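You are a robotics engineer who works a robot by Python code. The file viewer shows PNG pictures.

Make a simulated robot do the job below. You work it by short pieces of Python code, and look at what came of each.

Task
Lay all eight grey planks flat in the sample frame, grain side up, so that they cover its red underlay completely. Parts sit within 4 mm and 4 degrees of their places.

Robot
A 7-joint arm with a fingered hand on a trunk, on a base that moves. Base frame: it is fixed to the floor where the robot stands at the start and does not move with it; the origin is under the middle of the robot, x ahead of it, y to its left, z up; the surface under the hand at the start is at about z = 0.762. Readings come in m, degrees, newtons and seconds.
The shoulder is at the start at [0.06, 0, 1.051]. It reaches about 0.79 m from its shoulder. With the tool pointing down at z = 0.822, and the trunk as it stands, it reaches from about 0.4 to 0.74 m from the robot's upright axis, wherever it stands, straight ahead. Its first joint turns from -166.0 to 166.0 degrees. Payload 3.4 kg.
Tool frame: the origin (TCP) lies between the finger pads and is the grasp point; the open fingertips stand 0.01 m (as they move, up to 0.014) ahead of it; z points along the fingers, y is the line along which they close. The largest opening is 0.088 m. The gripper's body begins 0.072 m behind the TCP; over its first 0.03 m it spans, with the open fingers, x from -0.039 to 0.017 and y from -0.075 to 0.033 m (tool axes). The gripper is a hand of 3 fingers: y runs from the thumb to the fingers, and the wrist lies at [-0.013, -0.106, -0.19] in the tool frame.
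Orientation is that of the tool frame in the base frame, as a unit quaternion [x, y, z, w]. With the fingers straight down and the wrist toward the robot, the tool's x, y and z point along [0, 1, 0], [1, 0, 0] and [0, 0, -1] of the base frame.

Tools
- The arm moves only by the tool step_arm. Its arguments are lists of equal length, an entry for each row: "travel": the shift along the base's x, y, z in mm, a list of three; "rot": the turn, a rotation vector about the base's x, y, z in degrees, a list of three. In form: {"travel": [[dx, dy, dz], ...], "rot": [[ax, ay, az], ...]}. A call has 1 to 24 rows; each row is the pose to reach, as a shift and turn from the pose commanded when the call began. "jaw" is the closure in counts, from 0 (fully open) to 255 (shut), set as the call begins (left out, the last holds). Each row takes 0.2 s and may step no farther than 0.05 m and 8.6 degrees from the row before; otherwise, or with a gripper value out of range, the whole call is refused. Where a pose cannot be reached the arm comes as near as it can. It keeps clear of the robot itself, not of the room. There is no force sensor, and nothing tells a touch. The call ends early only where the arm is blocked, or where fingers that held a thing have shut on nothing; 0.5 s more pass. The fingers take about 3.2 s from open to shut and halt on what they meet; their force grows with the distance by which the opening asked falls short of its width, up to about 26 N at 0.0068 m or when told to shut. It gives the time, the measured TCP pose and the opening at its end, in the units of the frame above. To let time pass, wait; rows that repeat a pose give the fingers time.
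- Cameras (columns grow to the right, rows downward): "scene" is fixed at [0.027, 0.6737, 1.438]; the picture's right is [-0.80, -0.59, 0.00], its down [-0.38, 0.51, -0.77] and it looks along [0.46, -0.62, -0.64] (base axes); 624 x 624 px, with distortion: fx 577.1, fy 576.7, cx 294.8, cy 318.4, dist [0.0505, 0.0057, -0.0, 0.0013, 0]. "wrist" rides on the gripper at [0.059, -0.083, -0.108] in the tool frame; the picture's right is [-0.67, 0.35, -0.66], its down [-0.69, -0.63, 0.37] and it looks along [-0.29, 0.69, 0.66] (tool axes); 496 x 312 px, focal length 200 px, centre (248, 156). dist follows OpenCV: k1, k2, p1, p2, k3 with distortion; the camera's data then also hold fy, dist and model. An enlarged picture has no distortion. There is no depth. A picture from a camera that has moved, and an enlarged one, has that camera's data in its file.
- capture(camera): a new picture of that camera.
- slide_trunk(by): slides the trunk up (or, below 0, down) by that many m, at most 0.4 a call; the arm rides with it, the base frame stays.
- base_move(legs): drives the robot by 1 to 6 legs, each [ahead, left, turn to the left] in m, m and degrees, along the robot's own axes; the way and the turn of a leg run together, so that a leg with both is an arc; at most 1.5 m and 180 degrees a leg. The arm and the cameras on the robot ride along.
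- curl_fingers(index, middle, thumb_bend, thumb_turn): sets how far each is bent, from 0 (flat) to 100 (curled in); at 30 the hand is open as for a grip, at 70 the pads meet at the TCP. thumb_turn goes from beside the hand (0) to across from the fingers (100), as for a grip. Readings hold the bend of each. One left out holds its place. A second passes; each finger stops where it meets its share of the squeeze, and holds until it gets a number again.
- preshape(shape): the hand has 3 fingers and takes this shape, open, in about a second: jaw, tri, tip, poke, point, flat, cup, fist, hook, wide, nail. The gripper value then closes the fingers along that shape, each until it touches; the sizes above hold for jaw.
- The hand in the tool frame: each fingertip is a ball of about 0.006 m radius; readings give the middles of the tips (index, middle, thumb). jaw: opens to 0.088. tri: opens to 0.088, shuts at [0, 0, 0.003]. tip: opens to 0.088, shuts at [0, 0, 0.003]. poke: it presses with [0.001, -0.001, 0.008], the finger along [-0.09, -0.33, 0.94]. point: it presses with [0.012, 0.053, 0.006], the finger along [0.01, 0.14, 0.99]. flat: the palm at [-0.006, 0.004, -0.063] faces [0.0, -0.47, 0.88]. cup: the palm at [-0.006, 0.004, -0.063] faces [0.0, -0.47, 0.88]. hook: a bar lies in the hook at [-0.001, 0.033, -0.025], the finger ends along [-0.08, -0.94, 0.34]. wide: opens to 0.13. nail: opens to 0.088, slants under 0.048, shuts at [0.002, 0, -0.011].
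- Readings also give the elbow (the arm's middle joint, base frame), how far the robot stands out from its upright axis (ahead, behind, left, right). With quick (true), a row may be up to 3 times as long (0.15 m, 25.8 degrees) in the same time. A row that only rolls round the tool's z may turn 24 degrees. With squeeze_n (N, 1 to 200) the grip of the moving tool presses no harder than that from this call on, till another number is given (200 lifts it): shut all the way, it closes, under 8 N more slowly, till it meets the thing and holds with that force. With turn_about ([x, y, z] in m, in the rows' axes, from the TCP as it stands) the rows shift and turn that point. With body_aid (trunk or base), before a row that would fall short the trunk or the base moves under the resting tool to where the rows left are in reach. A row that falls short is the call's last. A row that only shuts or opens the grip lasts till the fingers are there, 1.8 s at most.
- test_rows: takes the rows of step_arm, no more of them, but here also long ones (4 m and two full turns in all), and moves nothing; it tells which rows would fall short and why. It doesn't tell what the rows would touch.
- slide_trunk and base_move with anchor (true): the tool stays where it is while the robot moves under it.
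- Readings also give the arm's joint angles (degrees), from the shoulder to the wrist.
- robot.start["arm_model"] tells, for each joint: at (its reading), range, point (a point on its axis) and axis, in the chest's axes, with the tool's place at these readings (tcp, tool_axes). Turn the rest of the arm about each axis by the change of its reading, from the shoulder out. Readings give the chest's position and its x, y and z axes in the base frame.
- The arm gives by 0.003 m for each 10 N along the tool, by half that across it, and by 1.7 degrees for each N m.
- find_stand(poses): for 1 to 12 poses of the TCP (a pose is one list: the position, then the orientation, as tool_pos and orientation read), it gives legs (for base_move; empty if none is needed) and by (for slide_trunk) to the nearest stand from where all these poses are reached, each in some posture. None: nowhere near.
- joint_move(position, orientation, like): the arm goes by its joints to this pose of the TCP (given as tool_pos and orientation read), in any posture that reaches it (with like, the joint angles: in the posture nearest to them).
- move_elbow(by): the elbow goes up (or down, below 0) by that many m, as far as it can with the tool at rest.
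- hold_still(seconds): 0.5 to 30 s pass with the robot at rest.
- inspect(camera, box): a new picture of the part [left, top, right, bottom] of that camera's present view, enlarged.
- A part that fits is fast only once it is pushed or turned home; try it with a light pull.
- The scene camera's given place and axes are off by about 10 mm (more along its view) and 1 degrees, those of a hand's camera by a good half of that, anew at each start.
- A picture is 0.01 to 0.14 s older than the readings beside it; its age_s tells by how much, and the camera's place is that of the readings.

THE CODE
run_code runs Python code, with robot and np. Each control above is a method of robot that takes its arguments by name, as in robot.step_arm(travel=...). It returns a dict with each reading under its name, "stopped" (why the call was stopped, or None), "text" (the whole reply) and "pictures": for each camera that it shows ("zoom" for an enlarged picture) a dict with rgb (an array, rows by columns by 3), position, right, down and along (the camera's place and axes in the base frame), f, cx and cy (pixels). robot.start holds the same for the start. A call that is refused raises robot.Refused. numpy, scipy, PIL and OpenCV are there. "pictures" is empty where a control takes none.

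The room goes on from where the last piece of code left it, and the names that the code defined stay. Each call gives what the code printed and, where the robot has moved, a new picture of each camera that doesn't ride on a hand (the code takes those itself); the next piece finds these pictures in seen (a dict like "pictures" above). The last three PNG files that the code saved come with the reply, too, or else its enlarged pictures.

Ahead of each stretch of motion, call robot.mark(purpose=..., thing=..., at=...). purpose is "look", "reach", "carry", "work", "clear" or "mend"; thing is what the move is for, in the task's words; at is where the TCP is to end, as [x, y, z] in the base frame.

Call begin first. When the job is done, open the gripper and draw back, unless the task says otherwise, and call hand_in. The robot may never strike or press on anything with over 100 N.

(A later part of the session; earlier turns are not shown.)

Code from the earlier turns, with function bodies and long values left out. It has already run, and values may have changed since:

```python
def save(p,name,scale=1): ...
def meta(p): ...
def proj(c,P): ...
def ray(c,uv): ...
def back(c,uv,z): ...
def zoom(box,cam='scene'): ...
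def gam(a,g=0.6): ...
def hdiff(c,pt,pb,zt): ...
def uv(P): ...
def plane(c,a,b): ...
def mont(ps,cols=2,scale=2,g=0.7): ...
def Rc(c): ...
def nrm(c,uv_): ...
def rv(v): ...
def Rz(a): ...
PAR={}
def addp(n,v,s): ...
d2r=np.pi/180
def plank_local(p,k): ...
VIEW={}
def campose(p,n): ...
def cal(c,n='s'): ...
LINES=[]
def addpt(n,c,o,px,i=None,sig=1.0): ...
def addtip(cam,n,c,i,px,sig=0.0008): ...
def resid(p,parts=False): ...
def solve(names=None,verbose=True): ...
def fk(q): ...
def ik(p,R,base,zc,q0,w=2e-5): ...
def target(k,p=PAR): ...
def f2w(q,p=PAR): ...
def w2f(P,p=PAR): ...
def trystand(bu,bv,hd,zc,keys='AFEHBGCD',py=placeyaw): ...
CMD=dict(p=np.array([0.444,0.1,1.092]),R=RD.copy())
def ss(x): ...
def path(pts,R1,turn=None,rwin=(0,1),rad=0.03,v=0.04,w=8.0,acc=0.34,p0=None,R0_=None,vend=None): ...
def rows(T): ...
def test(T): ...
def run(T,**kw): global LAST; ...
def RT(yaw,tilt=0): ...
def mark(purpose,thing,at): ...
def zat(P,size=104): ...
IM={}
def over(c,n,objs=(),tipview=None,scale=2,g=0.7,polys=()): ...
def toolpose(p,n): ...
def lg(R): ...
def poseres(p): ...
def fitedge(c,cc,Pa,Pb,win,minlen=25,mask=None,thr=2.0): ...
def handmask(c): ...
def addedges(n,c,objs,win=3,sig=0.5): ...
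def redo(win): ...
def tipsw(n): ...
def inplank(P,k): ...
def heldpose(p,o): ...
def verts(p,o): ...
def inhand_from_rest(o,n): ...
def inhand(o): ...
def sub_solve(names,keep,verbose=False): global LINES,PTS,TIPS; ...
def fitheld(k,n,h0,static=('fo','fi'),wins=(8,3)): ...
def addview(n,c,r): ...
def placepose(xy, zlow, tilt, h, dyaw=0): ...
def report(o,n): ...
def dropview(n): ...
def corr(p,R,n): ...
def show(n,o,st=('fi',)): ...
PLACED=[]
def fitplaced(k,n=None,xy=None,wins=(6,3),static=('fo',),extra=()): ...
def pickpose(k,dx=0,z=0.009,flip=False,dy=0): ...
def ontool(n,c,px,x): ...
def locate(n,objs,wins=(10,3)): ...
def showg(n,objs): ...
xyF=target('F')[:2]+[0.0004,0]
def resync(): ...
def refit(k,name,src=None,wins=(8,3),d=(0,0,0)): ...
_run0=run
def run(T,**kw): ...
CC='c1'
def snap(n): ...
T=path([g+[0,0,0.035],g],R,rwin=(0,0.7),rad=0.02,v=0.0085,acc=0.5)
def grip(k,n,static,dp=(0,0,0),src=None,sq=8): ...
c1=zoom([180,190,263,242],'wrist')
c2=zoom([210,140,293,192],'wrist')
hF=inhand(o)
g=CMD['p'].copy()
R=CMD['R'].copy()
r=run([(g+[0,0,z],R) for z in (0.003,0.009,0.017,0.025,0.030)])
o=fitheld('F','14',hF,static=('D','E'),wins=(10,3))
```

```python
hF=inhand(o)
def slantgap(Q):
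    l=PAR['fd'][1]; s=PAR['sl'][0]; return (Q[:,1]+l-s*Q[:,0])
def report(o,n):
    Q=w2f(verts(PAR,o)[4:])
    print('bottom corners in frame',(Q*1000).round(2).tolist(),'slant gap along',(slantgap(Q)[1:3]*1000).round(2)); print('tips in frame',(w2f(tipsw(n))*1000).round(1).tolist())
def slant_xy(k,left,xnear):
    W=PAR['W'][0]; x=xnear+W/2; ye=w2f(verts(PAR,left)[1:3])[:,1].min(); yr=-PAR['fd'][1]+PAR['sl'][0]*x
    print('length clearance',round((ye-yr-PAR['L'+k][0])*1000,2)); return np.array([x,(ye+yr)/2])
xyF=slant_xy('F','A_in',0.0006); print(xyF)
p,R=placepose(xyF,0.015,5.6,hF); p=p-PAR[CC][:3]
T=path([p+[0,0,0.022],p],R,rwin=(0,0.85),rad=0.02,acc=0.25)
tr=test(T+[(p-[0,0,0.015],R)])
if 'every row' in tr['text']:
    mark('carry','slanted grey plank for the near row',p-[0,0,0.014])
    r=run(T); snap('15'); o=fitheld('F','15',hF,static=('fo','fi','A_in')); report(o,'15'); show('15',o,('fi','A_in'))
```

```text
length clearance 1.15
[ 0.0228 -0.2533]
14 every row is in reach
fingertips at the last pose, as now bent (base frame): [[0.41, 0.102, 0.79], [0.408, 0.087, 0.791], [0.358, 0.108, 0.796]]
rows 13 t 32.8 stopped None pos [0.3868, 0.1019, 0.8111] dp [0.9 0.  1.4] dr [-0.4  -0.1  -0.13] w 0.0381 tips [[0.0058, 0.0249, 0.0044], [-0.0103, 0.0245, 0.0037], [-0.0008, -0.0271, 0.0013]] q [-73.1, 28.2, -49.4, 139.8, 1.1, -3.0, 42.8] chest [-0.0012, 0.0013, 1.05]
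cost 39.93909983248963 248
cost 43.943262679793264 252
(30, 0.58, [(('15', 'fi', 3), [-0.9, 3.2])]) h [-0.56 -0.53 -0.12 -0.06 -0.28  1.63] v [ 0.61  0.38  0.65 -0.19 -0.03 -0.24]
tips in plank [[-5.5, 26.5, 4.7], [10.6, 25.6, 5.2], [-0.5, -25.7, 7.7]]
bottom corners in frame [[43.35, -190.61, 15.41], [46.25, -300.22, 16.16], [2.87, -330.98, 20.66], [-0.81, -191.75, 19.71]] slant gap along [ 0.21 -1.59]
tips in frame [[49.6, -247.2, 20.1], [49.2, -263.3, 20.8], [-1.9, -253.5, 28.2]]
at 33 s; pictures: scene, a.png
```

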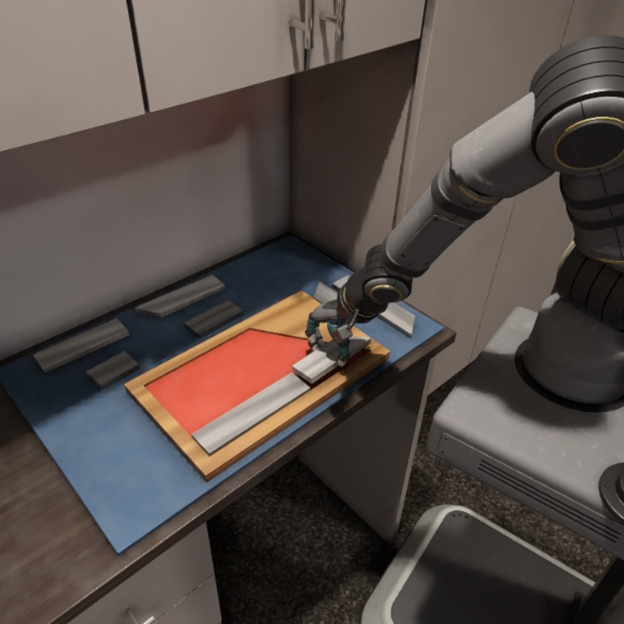

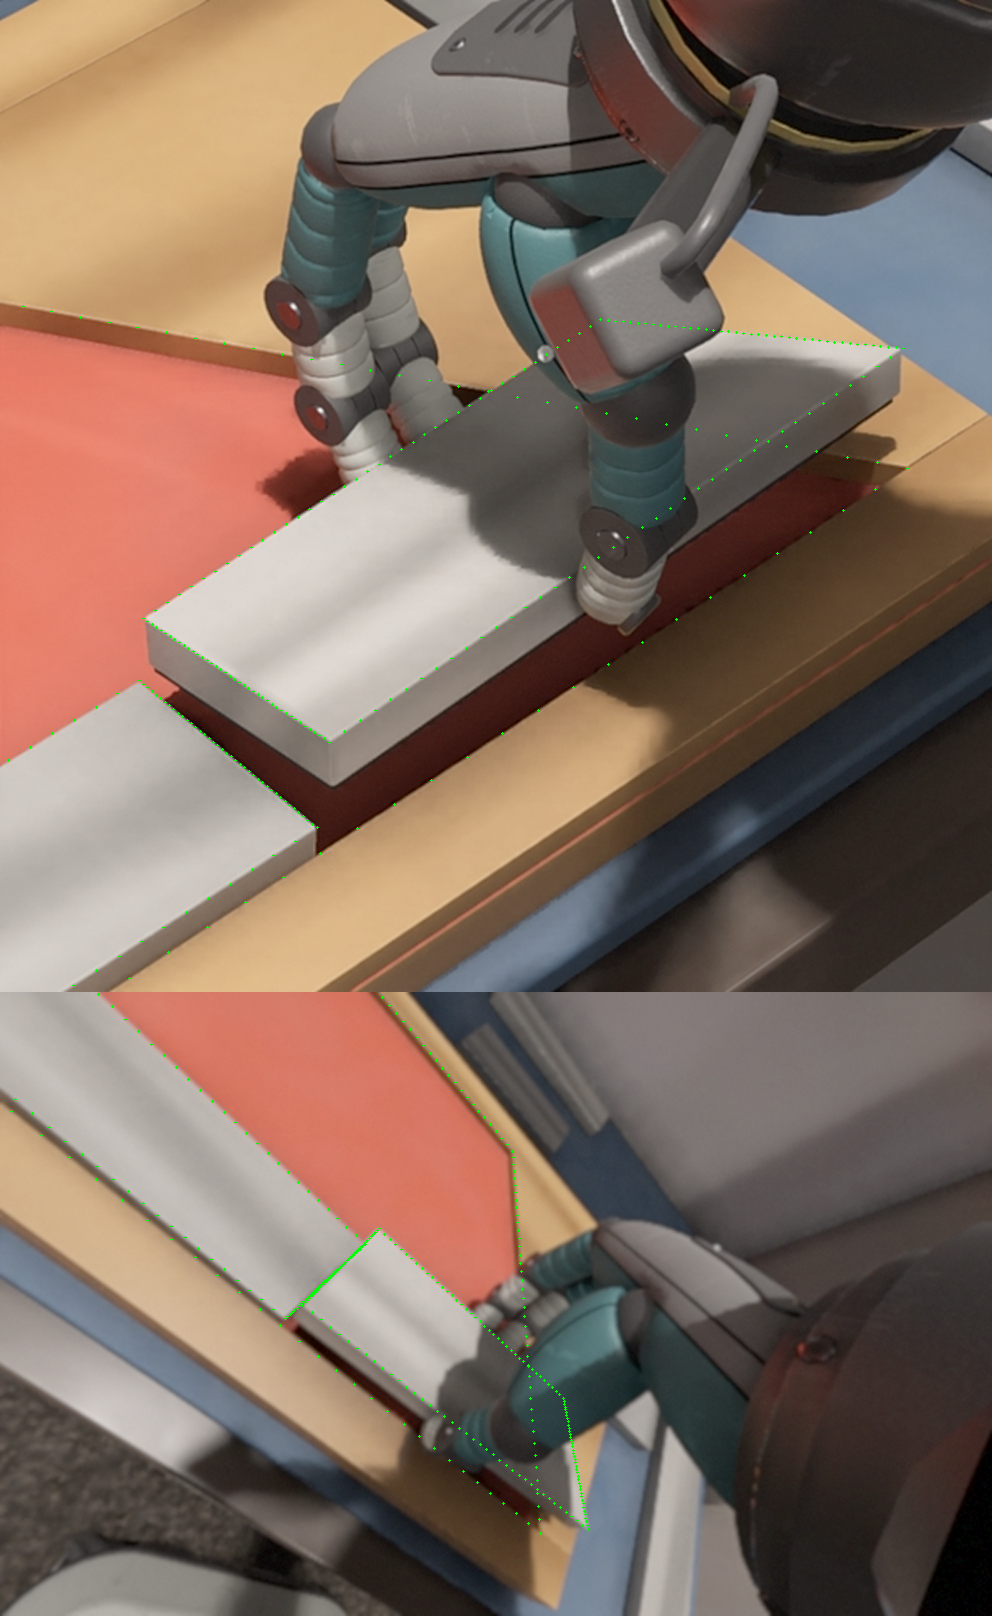

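```python
def step_to(k,n0,n,xy,zlow,tilt,via=(),static=None,wins=(5,2.5),dyaw=0):
    h=inhand(k+'@'+n0); T=[corr(*placepose(a,b,c,h,dyaw),n0) for a,b,c in list(via)+[(xy,zlow,tilt)]]
    r=run(T); snap(n); o=fitheld(k,n,h,static=static or (['fo','fi']+PLACED),wins=wins); report(o,n); return o
W=PAR['W'][0]; LF=PAR['LF'][0]
xy=np.array([W/2+0.0008,-0.1905-0.0013-LF/2])
o=step_to('F','15','16',xy,0.006,5.6,via=[(xy,0.0125,5.6),(xy,0.009,5.6)]); show('16',o,('fi','A_in'))
```

```text
rows 3 t 33.8 stopped None pos [0.387, 0.1015, 0.8023] dp [1.1 0.4 2.4] dr [-0.14 -0.21  0.13] w 0.0375 tips [[0.0058, 0.0249, 0.0044], [-0.0092, 0.0251, 0.0032], [-0.0016, -0.0277, 0.0033]] q [-71.0, 29.9, -46.9, 139.7, 2.2, -4.6, 44.0] chest [-0.0011, 0.0014, 1.05]
cost 42.63455354170987 256
cost 42.306621204734135 260
(28, 0.36, []) h [ 0.62 -0.24  0.07 -0.12  2.05  0.1 ] v [ 0.33  0.9   1.84 -0.11 -0.16 -0.03]
tips in plank [[-5.0, 26.7, 4.7], [10.0, 26.4, 6.2], [0.6, -26.1, 5.8]]
bottom corners in frame [[44.48, -190.62, 9.47], [44.68, -300.19, 5.36], [0.57, -330.06, 8.59], [0.31, -190.87, 13.81]] slant gap along [1.28 0.87]
tips in frame [[49.6, -248.0, 11.5], [49.4, -263.0, 12.5], [-2.9, -253.9, 17.6]]
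at 34 s; pictures: scene, a.png
```

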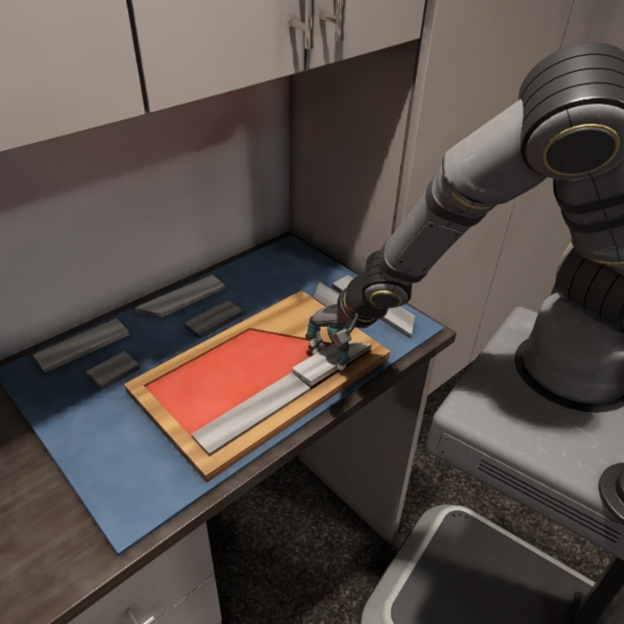

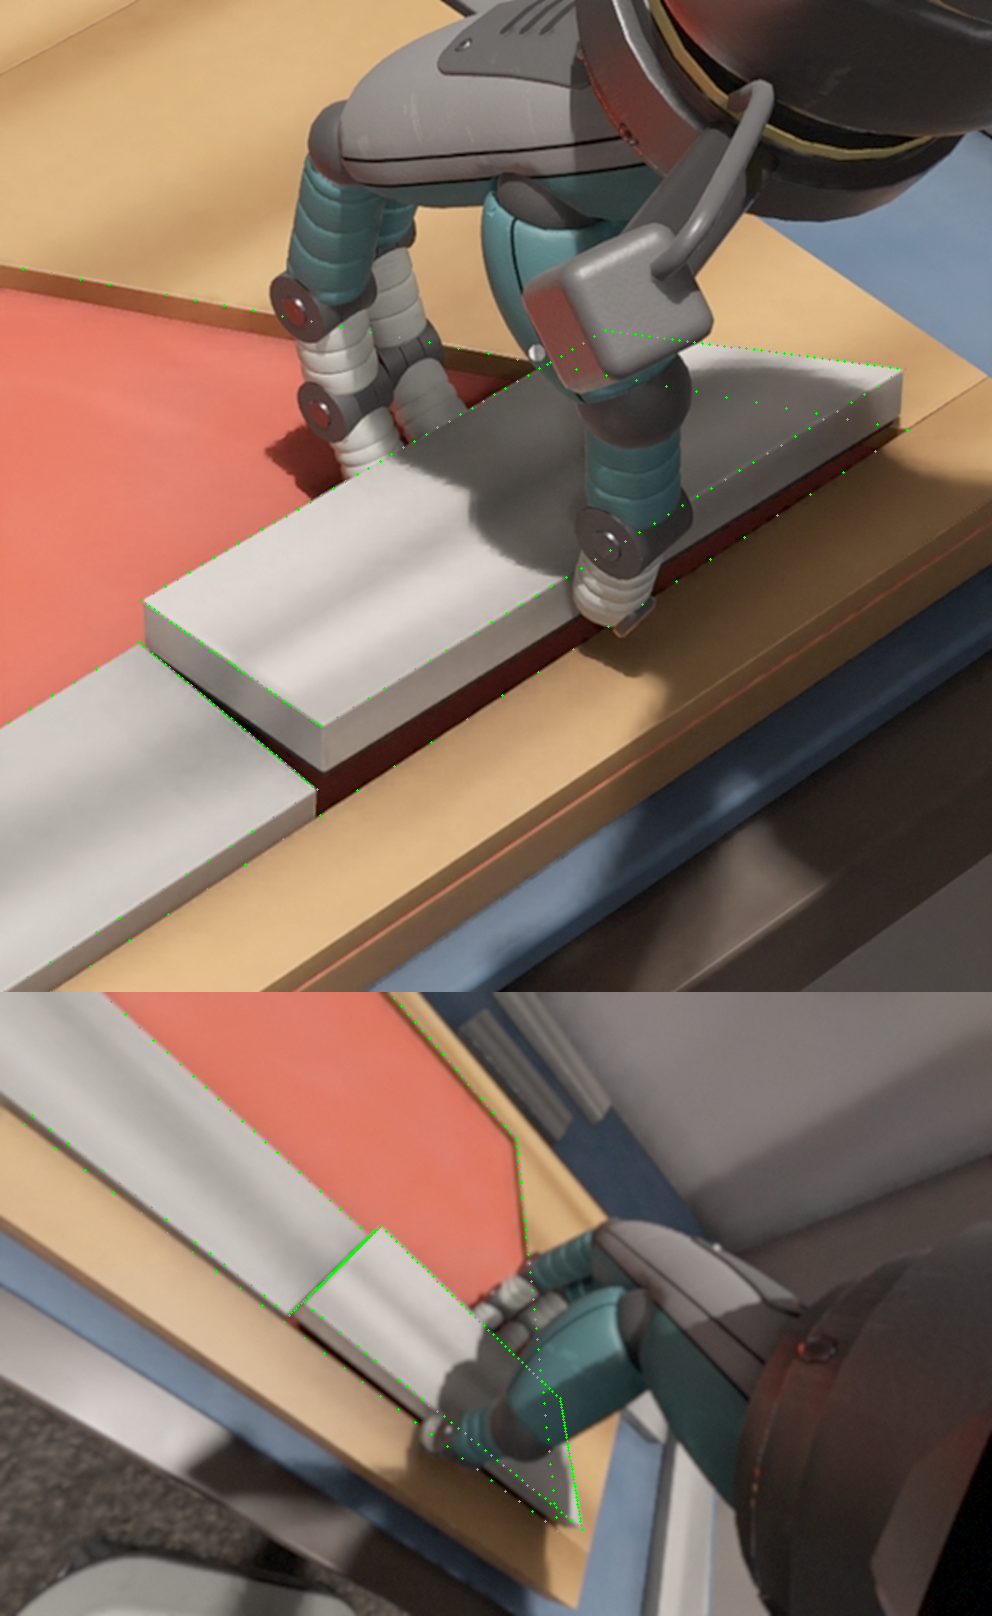

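```python
def nudge(k,n0,n,ds,drot=None,wins=(6,2.5)):
    h=inhand(k+'@'+n0); Rf=Rz(PAR['fr'][2]); T=[]
    for i,d in enumerate(ds):
        R=CMD['R'] if drot is None else rv(Rf@np.array(drot[i])*d2r)@CMD['R']
        T.append((CMD['p']+Rf@np.array(d)/1000,R))
    r=run(T); snap(n); o=fitheld(k,n,h,static=['fo','fi']+PLACED,wins=wins); report(o,n); return o
o=nudge('F','16','17',[(0.2,-1.3,0)]); show('17',o,('fi','A_in'))
```

```text
rows 1 t 34.4 stopped None pos [0.3853, 0.1006, 0.802] dp [-0.6  0.8  2.1] dr [-0.14 -0.21  0.13] w 0.0375 tips [[0.0058, 0.0249, 0.0044], [-0.0092, 0.0251, 0.0032], [-0.0016, -0.0277, 0.0033]] q [-70.9, 29.9, -46.9, 139.8, 2.2, -4.8, 44.0] chest [-0.0012, 0.0013, 1.05]
cost 74.52909795833168 272
cost 40.43136412406567 272
(28, 0.25, []) h [ 0.01  0.32  0.28  0.22 -0.17 -0.14] v [-0.05  0.89  0.94 -0.04 -0.23 -0.02]
tips in plank [[-5.0, 26.4, 4.9], [9.9, 26.1, 6.4], [0.7, -26.4, 6.2]]
bottom corners in frame [[44.74, -192.04, 8.26], [44.73, -301.61, 4.33], [0.54, -331.38, 7.41], [0.55, -192.18, 12.39]] slant gap along [-0.17 -0.43]
tips in frame [[49.4, -249.4, 10.7], [49.3, -264.4, 11.6], [-3.1, -255.3, 16.7]]
at 34 s; pictures: scene, a.png
```

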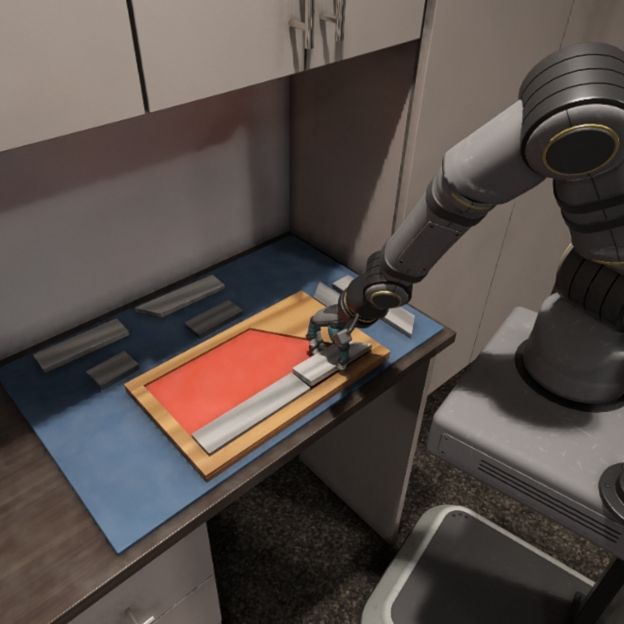

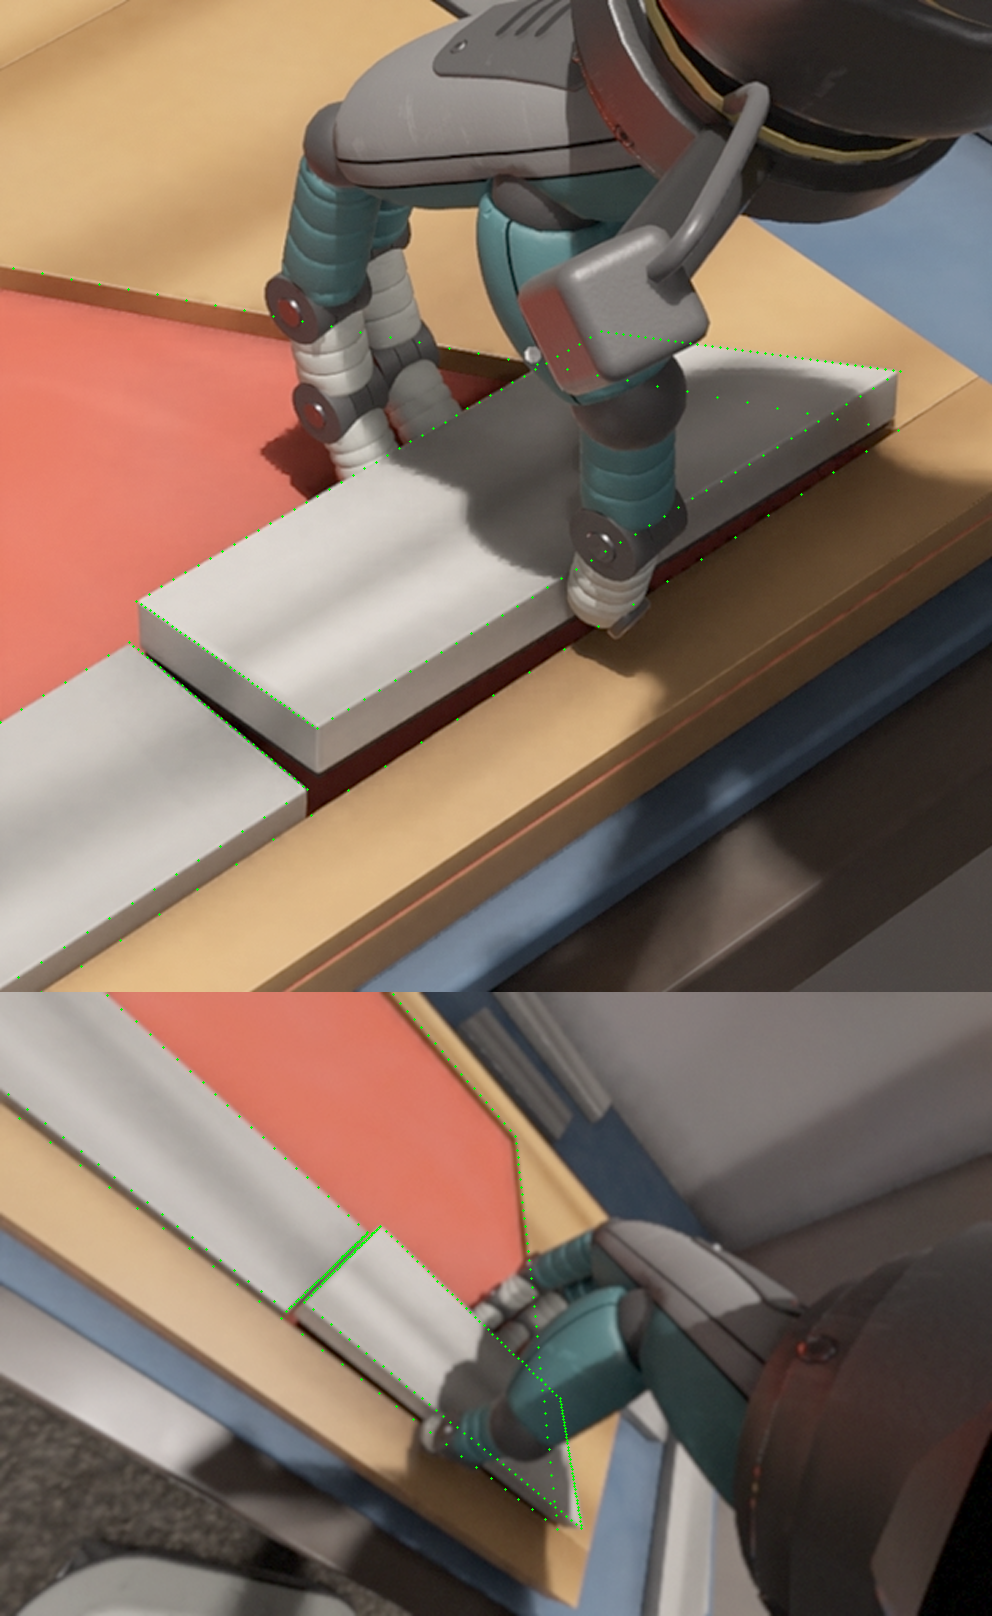

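```python
x=W/2+0.0007
o=step_to('F','17','18',[x,-0.1902-LF/2],0.0009,5.6,via=[([x,-0.1913-LF/2],0.0063,5.6),([x,-0.1900-LF/2],0.0058,5.6),([x,-0.1901-LF/2],0.0035,5.6)]); show('18',o,('fi','A_in'))
```

```text
rows 4 t 35.7 stopped None pos [0.386, 0.1028, 0.7957] dp [-0.7  0.9  0.9] dr [-0.22 -0.15 -0.03] w 0.0374 tips [[0.0044, 0.0237, 0.0036], [-0.0097, 0.0252, 0.0038], [0.0006, -0.0278, 0.0025]] q [-72.5, 32.6, -47.2, 138.2, 3.3, -3.0, 44.4] chest [-0.0012, 0.0013, 1.05]
cost 56.35010992395012 284
cost 46.30242919296223 282
(27, 0.49, []) h [-0.12  0.17 -0.03 -0.01 -0.7  -1.08] v [-0.75  0.76  0.87 -0.03 -0.19 -0.06]
tips in plank [[-4.2, 24.9, 5.7], [9.9, 26.3, 5.6], [-1.0, -26.6, 6.9]]
bottom corners in frame [[45.71, -191.05, -0.05], [43.72, -300.67, 1.49], [-0.98, -329.43, 6.27], [1.55, -190.19, 4.32]] slant gap along [1.45 2.53]
tips in frame [[47.9, -249.0, 6.2], [49.0, -263.2, 6.1], [-3.3, -251.2, 12.5]]
at 36 s; pictures: scene, a.png
```

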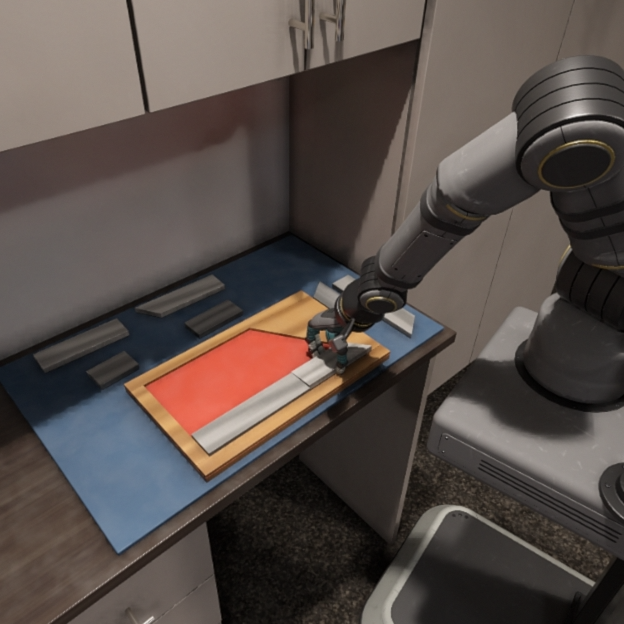

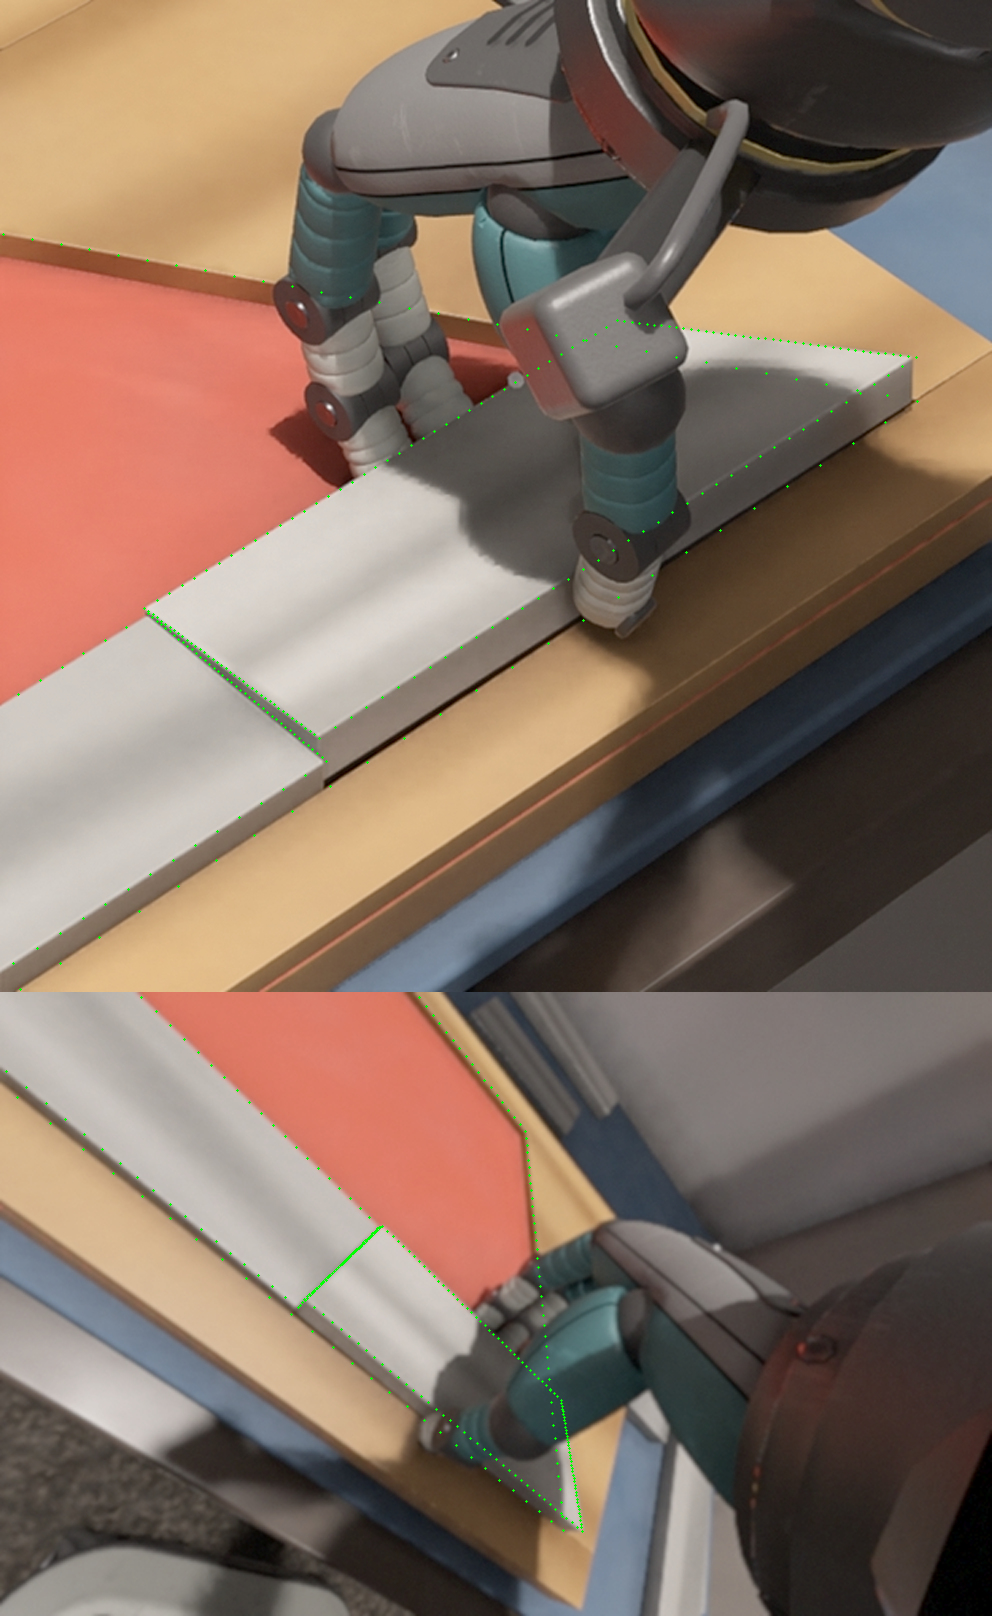

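```python
o=nudge('F','18','19',[(0.8,0,-0.4)],[(0.6,0,0.8)],wins=(4,2.5)); show('19',o,('fi','A_in'))
```

```text
rows 1 t 36.6 stopped None pos [0.3881, 0.1026, 0.7962] dp [0.6 0.9 1.8] dr [-0.07 -0.19 -0.29] w 0.0374 tips [[0.0044, 0.0237, 0.0036], [-0.0097, 0.0252, 0.0038], [0.0006, -0.0278, 0.0025]] q [-70.8, 31.9, -46.0, 138.5, 2.6, -4.2, 44.0] chest [-0.0011, 0.0013, 1.05]
cost 47.46669734305656 294
cost 53.48245386288561 296
(28, 0.59, [(('19', 'fi', 3), [3.1, 1.2])]) h [-0.    0.13  0.2   0.27 -0.07 -0.19] v [-0.85  0.86  0.68  0.08 -0.21 -0.36]
tips in plank [[-4.3, 24.8, 5.8], [9.8, 26.2, 5.7], [-1.0, -26.7, 7.2]]
bottom corners in frame [[46.17, -190.72, -0.07], [44.79, -300.36, 0.27], [0.23, -329.42, 4.52], [1.99, -190.15, 4.09]] slant gap along [1.05 1.74]
tips in frame [[48.6, -248.7, 5.7], [49.8, -262.8, 5.4], [-2.6, -251.4, 11.9]]
at 37 s; pictures: scene, a.png
```

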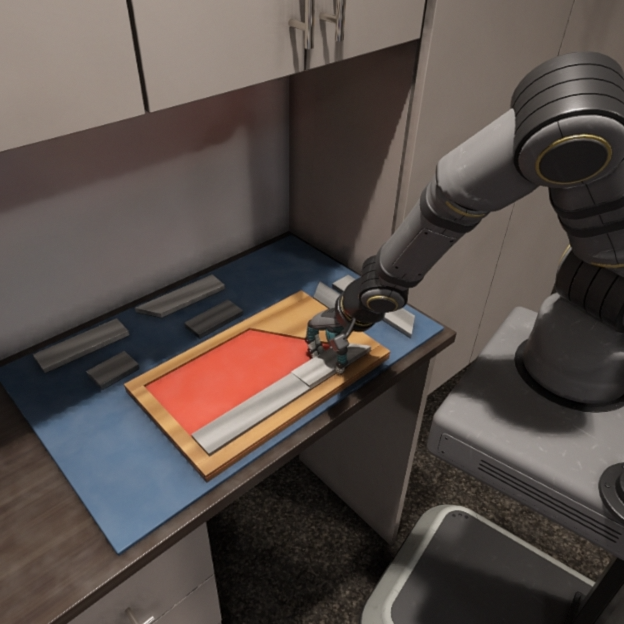

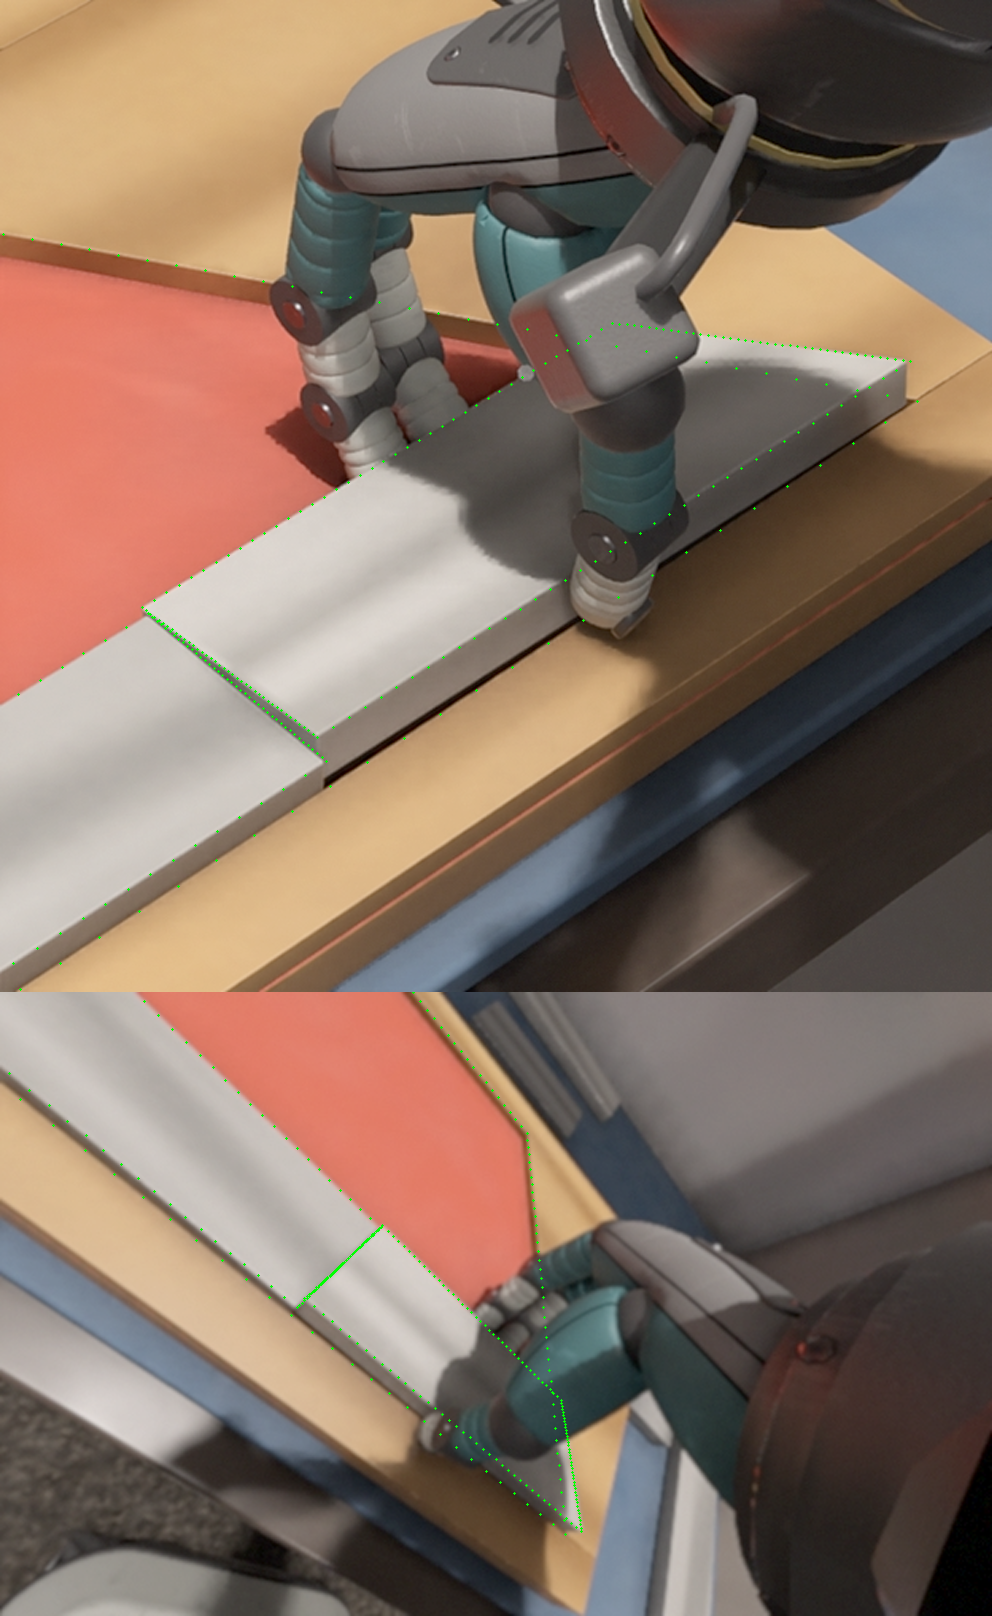

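```python
def flatcheck(k,n):
    # full 6-dof fit of a lying plank from both cameras
    q=PAR['p'+k+'_in']; pt,Rt=toolpose(PAR,n); h=(Rt.T@(np.array([q[0],q[1],PAR['zm'][0]+PAR['hu'][0]])-pt),Rt.T@Rz(q[2]))
    o=fitheld(k,n,h,static=['fo']+[x for x in PLACED if x[0]!=k],wins=(5,3)); report(o,n)
mark('clear','slanted grey plank for the near row',CMD['p'])
r=run([(CMD['p'],CMD['R'])],jaw=100); snap('20'); c=fitplaced('F','20',xyF); flatcheck('F','20'); fitplaced('A')
save(gam(c['rgb'],0.7),'a.png',1.6)
```

```text
rows 1 t 38.3 stopped None pos [0.3884, 0.1027, 0.7961] dp [0.9 1.  1.7] dr [-0.07 -0.19 -0.29] w 0.056 tips [[0.0051, 0.0358, 0.0033], [-0.0094, 0.0333, 0.0032], [-0.0001, -0.0344, 0.0026]] q [-70.7, 32.0, -45.9, 138.5, 2.6, -4.2, 44.0] chest [-0.0012, 0.0014, 1.05]
cost 54.70578617685929 281
cost 54.82877207863673 281
(16, 0.71, []) F_in [[46.1, -190.53, 10.47], [45.59, -300.17, 10.47], [1.07, -329.6, 10.47], [1.71, -190.32, 10.47]]
cost 55.4903546743473 294
cost 55.96067402364373 296
(22, 0.63, []) h [ 0.   -0.13 -0.05 -0.14 -0.16 -0.19] v [-0.34  0.76  0.53  0.08 -0.23 -0.27]
tips in plank [[-4.7, 37.6, 4.5], [9.8, 35.0, 5.0], [-0.3, -32.2, 12.0]]
bottom corners in frame [[46.19, -190.52, -0.05], [45.29, -300.16, 0.25], [0.66, -329.44, 0.46], [1.8, -190.16, 0.09]] slant gap along [0.91 1.43]
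tips in frame [[61.2, -248.2, 4.6], [58.4, -262.6, 5.1], [-8.7, -252.0, 12.3]]
cost 46.992965067374925 251
cost 46.99442500275522 251
(4, 0.51, []) A_in [[45.95, -1.09, 10.47], [45.16, -190.63, 10.47], [0.78, -190.45, 10.47], [1.57, -0.91, 10.47]]
at 38 s; pictures: scene, a.png
```

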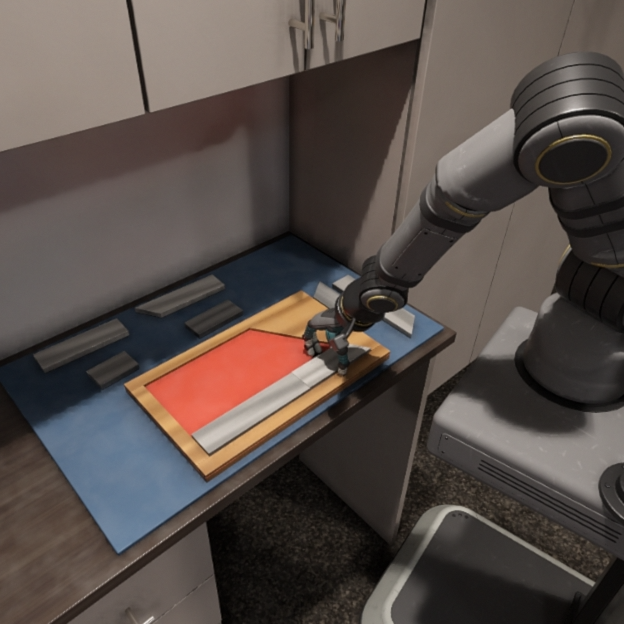

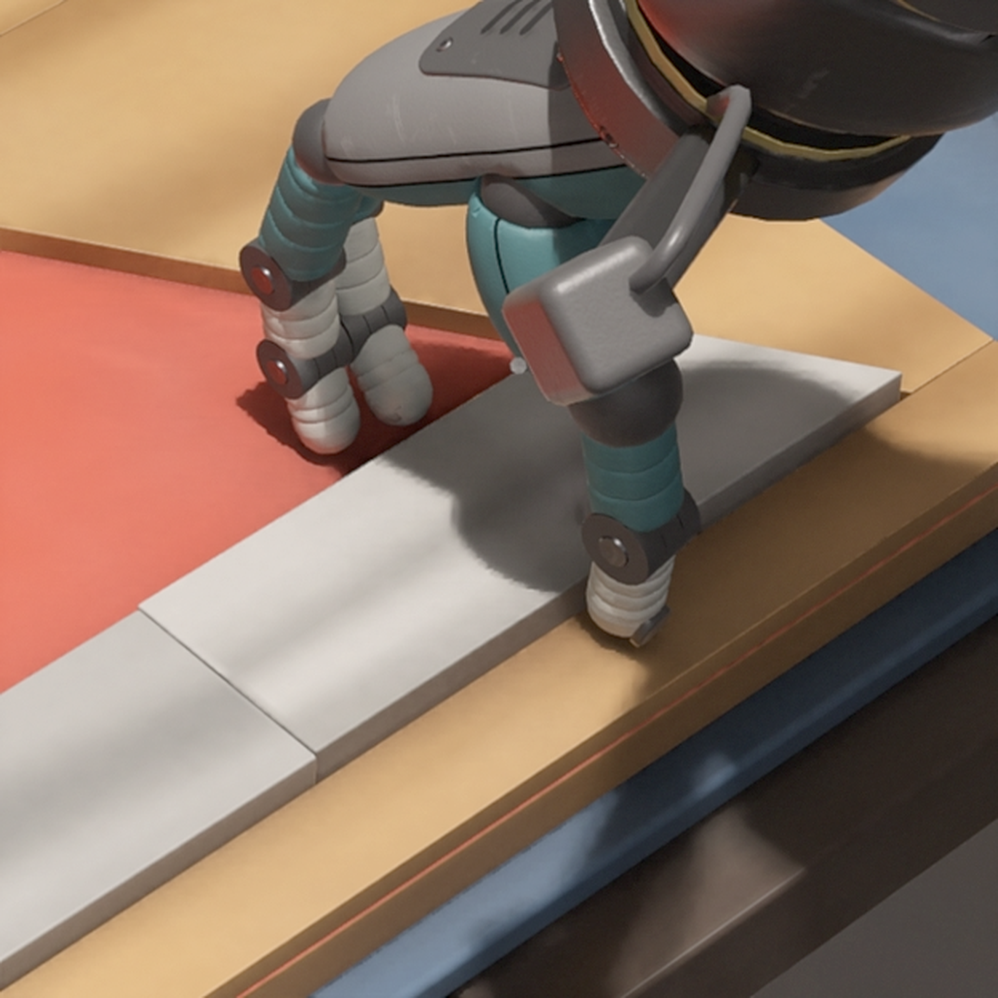

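```python
def reach(k,n,thing,objs,src=None,dx=0,flip=False,z=0.0087,h1=0.04,h2=0.05,turn=None,rwin=(0.1,0.8),jaw=88,go=True):
    g,R=pickpose(src or k,dx=dx,z=z,flip=flip)
    T=path([CMD['p']+[0,0,h1],g+[0,0,h2],g],R,turn=turn,rwin=rwin,rad=0.03,vend=0.22)
    tr=test(T)
    if 'every row' not in tr['text'] or not go: return T
    mark('reach',thing,g)
    r=run(T,jaw=jaw); snap(n); locate(n,objs); print(inplank(tipsw(n),src or k).tolist(),'TCP',inplank(toolpose(PAR,n)[0],src or k)); showg(n,[src or k])
reach('E','21','square-ended grey plank for the second row',['E','C','fo','B'])
```

```text
12 every row is in reach
fingertips at the last pose, as now bent (base frame): [[0.661, 0.122, 0.78], [0.655, 0.108, 0.78], [0.591, 0.129, 0.78]]
rows 12 t 41.2 stopped None pos [0.6246, 0.1237, 0.7812] dp [ 0.2  0.7 -0.3] dr [-0.26 -0.22 -0.03] w 0.0596 tips [[0.0048, 0.0339, 0.0041], [-0.0098, 0.0358, 0.0042], [0.0001, -0.0359, 0.0027]] q [-32.8, 58.6, -24.7, 80.3, 2.9, 11.7, 32.3] chest [0.0013, 0.0005, 1.0504]
cost 51.97604537605234 280
cost 51.950886522881476 280
(11, 0.36, []) v [ 0.16  1.   -1.   -0.02 -0.11 -0.18]
[[-6.8, 34.4, 4.7], [7.8, 36.3, 4.6], [-2.2, -35.4, 5.9]] TCP [-2.   0.5  8.7]
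at 41 s; pictures: scene, a.png
```

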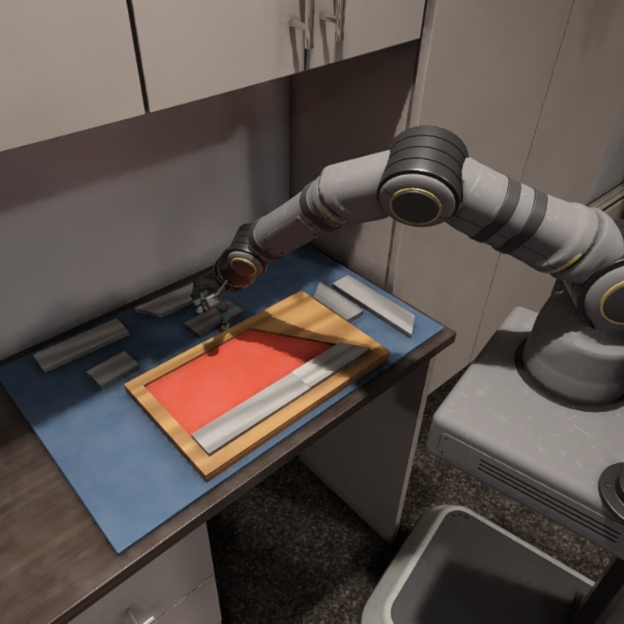

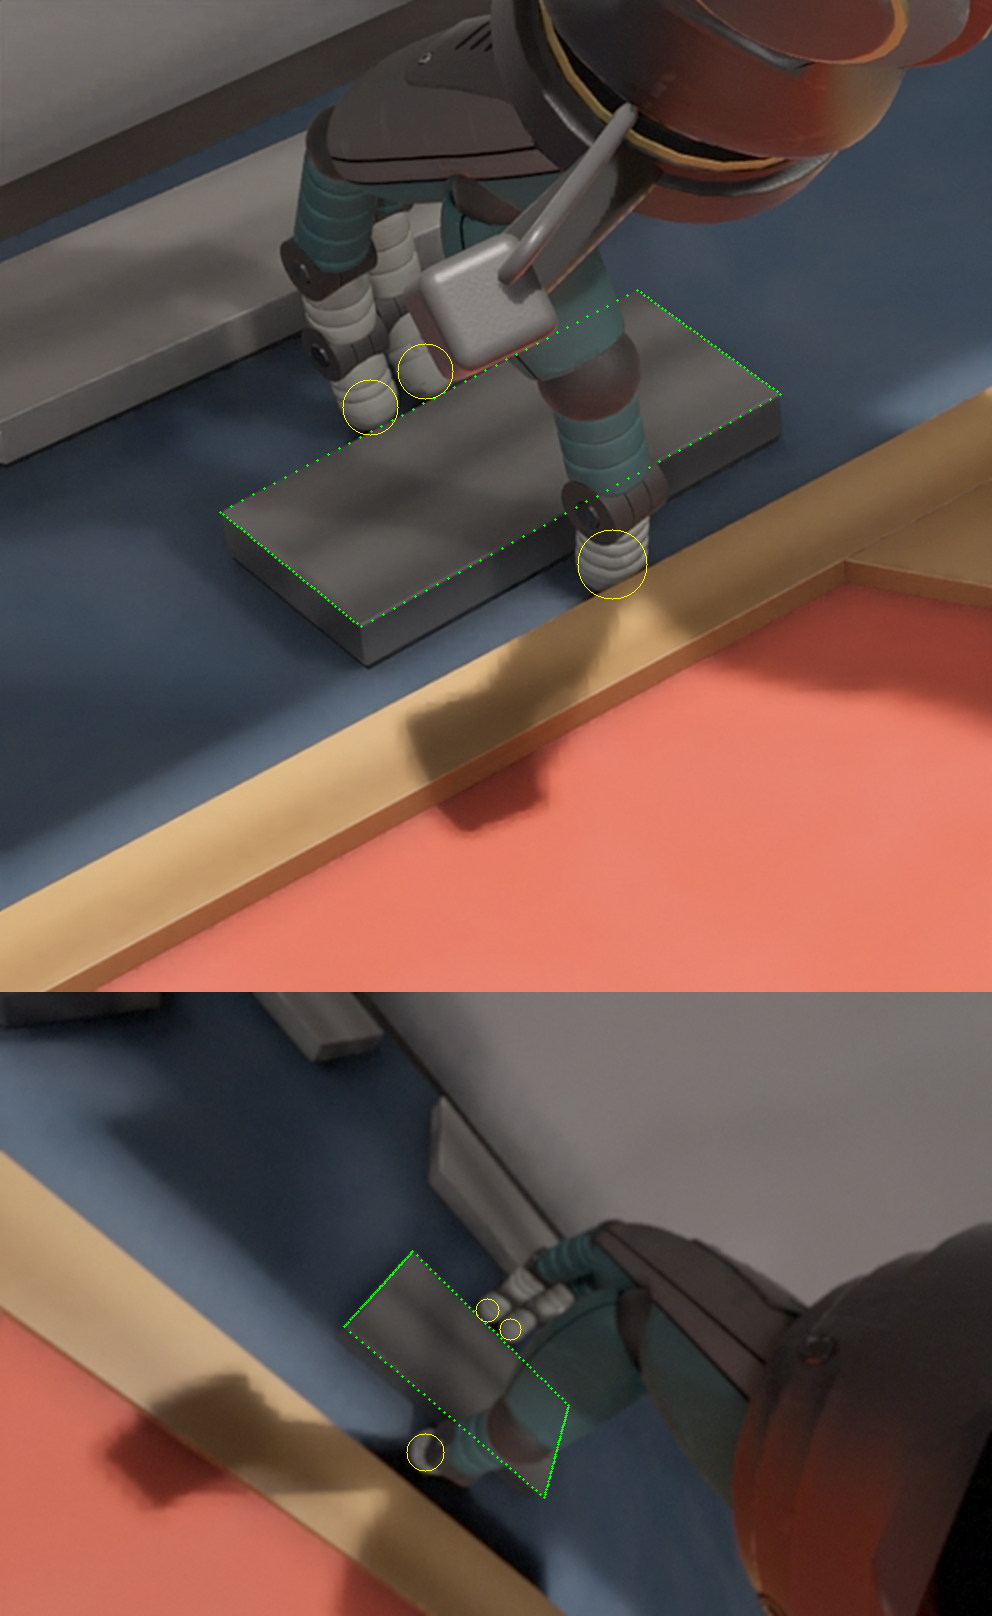

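```python
def carrypath(p,R,turn=None,hz=0.04,over_=0.028,rwin=(0.05,0.8),vias=()):
    g=CMD['p'].copy(); Ra=CMD['R'].copy()
    T=[(g+[0,0,z],Ra) for z in (0.003,0.009,0.017)]
    return T+path([g+[0,0,hz]]+list(vias)+[p+[0,0,over_],p],R,turn=turn,rwin=rwin,rad=0.02,acc=0.3,vend=0.17,p0=g+[0,0,0.017])
o,r=grip('E','22',('C','fo','B'))
hE=inhand(o); LE=PAR['LE'][0]
xy=[0.046+0.003+W/2,-0.003-LE/2]
p,R=placepose(xy,0.0028,11.8,hE); p=p-PAR[CC][:3]-[0,0.0006,0.0005]
T=carrypath(p,R)
tr=test(T)
if 'every row' in tr['text'] and 0.036<r['width']<0.044:
    mark('carry','square-ended grey plank for the second row',p-[0,0,0.002])
    r=run(T); snap('23'); o=fitheld('E','23',hE,static=['fo','fi']+PLACED); report(o,'23'); show('23',o,['fi']+PLACED)
```

```text
rows 1 t 43.0 stopped None pos [0.6246, 0.1239, 0.781] dp [ 0.2  0.9 -0.5] dr [-0.26 -0.22 -0.03] w 0.0393 tips [[0.0045, 0.024, 0.0036], [-0.0097, 0.0236, 0.0032], [-0.0003, -0.0293, 0.0018]] q [-32.8, 58.6, -24.7, 80.3, 2.9, 11.7, 32.3] chest [0.0013, 0.0005, 1.0504]
cost 55.93012741045287 306
cost 55.88413052704345 306
(15, 0.32, []) h [-0.7  -1.68 -1.49 -0.31 -0.06 -0.76] v [ 0.13  1.13 -1.25  0.   -0.13 -0.15]
tips in plank [[-6.6, 26.1, 4.8], [7.6, 25.9, 5.2], [-1.0, -27.2, 6.2]]
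TCP over mat 8.45 plank bottom [0.14 0.2  0.34 0.28] [54.0, 54.0, 52.0, 100.0]
14 every row is in reach
fingertips at the last pose, as now bent (base frame): [[0.5, 0.29, 0.792], [0.497, 0.275, 0.792], [0.448, 0.295, 0.804]]
rows 14 t 46.4 stopped None pos [0.4754, 0.2889, 0.7993] dp [-1.1 -0.3  1.4] dr [ 0.01 -0.12  0.22] w 0.0389 tips [[0.0049, 0.0238, 0.0032], [-0.0085, 0.0228, 0.003], [-0.0003, -0.0293, 0.0018]] q [-61.9, 50.4, -29.9, 90.2, 3.8, 28.0, 52.5] chest [0.001, 0.0008, 1.0504]
cost 91.253797112918 344
cost 86.25666323220483 348
(30, 1.02, [(('23', 'fi', 0), [3.7, 0.2])]) h [ 0.23  0.24  0.61 -0.04  0.93  0.34] v [-1.17  0.33  1.74  0.19 -0.03  0.11]
tips in plank [[-6.7, 25.6, 5.7], [6.7, 24.8, 6.1], [-1.0, -27.4, 6.8]]
bottom corners in frame [[92.1, -3.05, 4.33], [92.72, -102.41, 2.44], [49.28, -102.86, 11.52], [48.66, -3.5, 13.41]] slant gap along [166.98 195.55]
tips in frame [[96.9, -46.1, 8.4], [96.2, -59.5, 8.7], [45.2, -52.3, 20.2]]
at 46 s; pictures: scene, a.png
```

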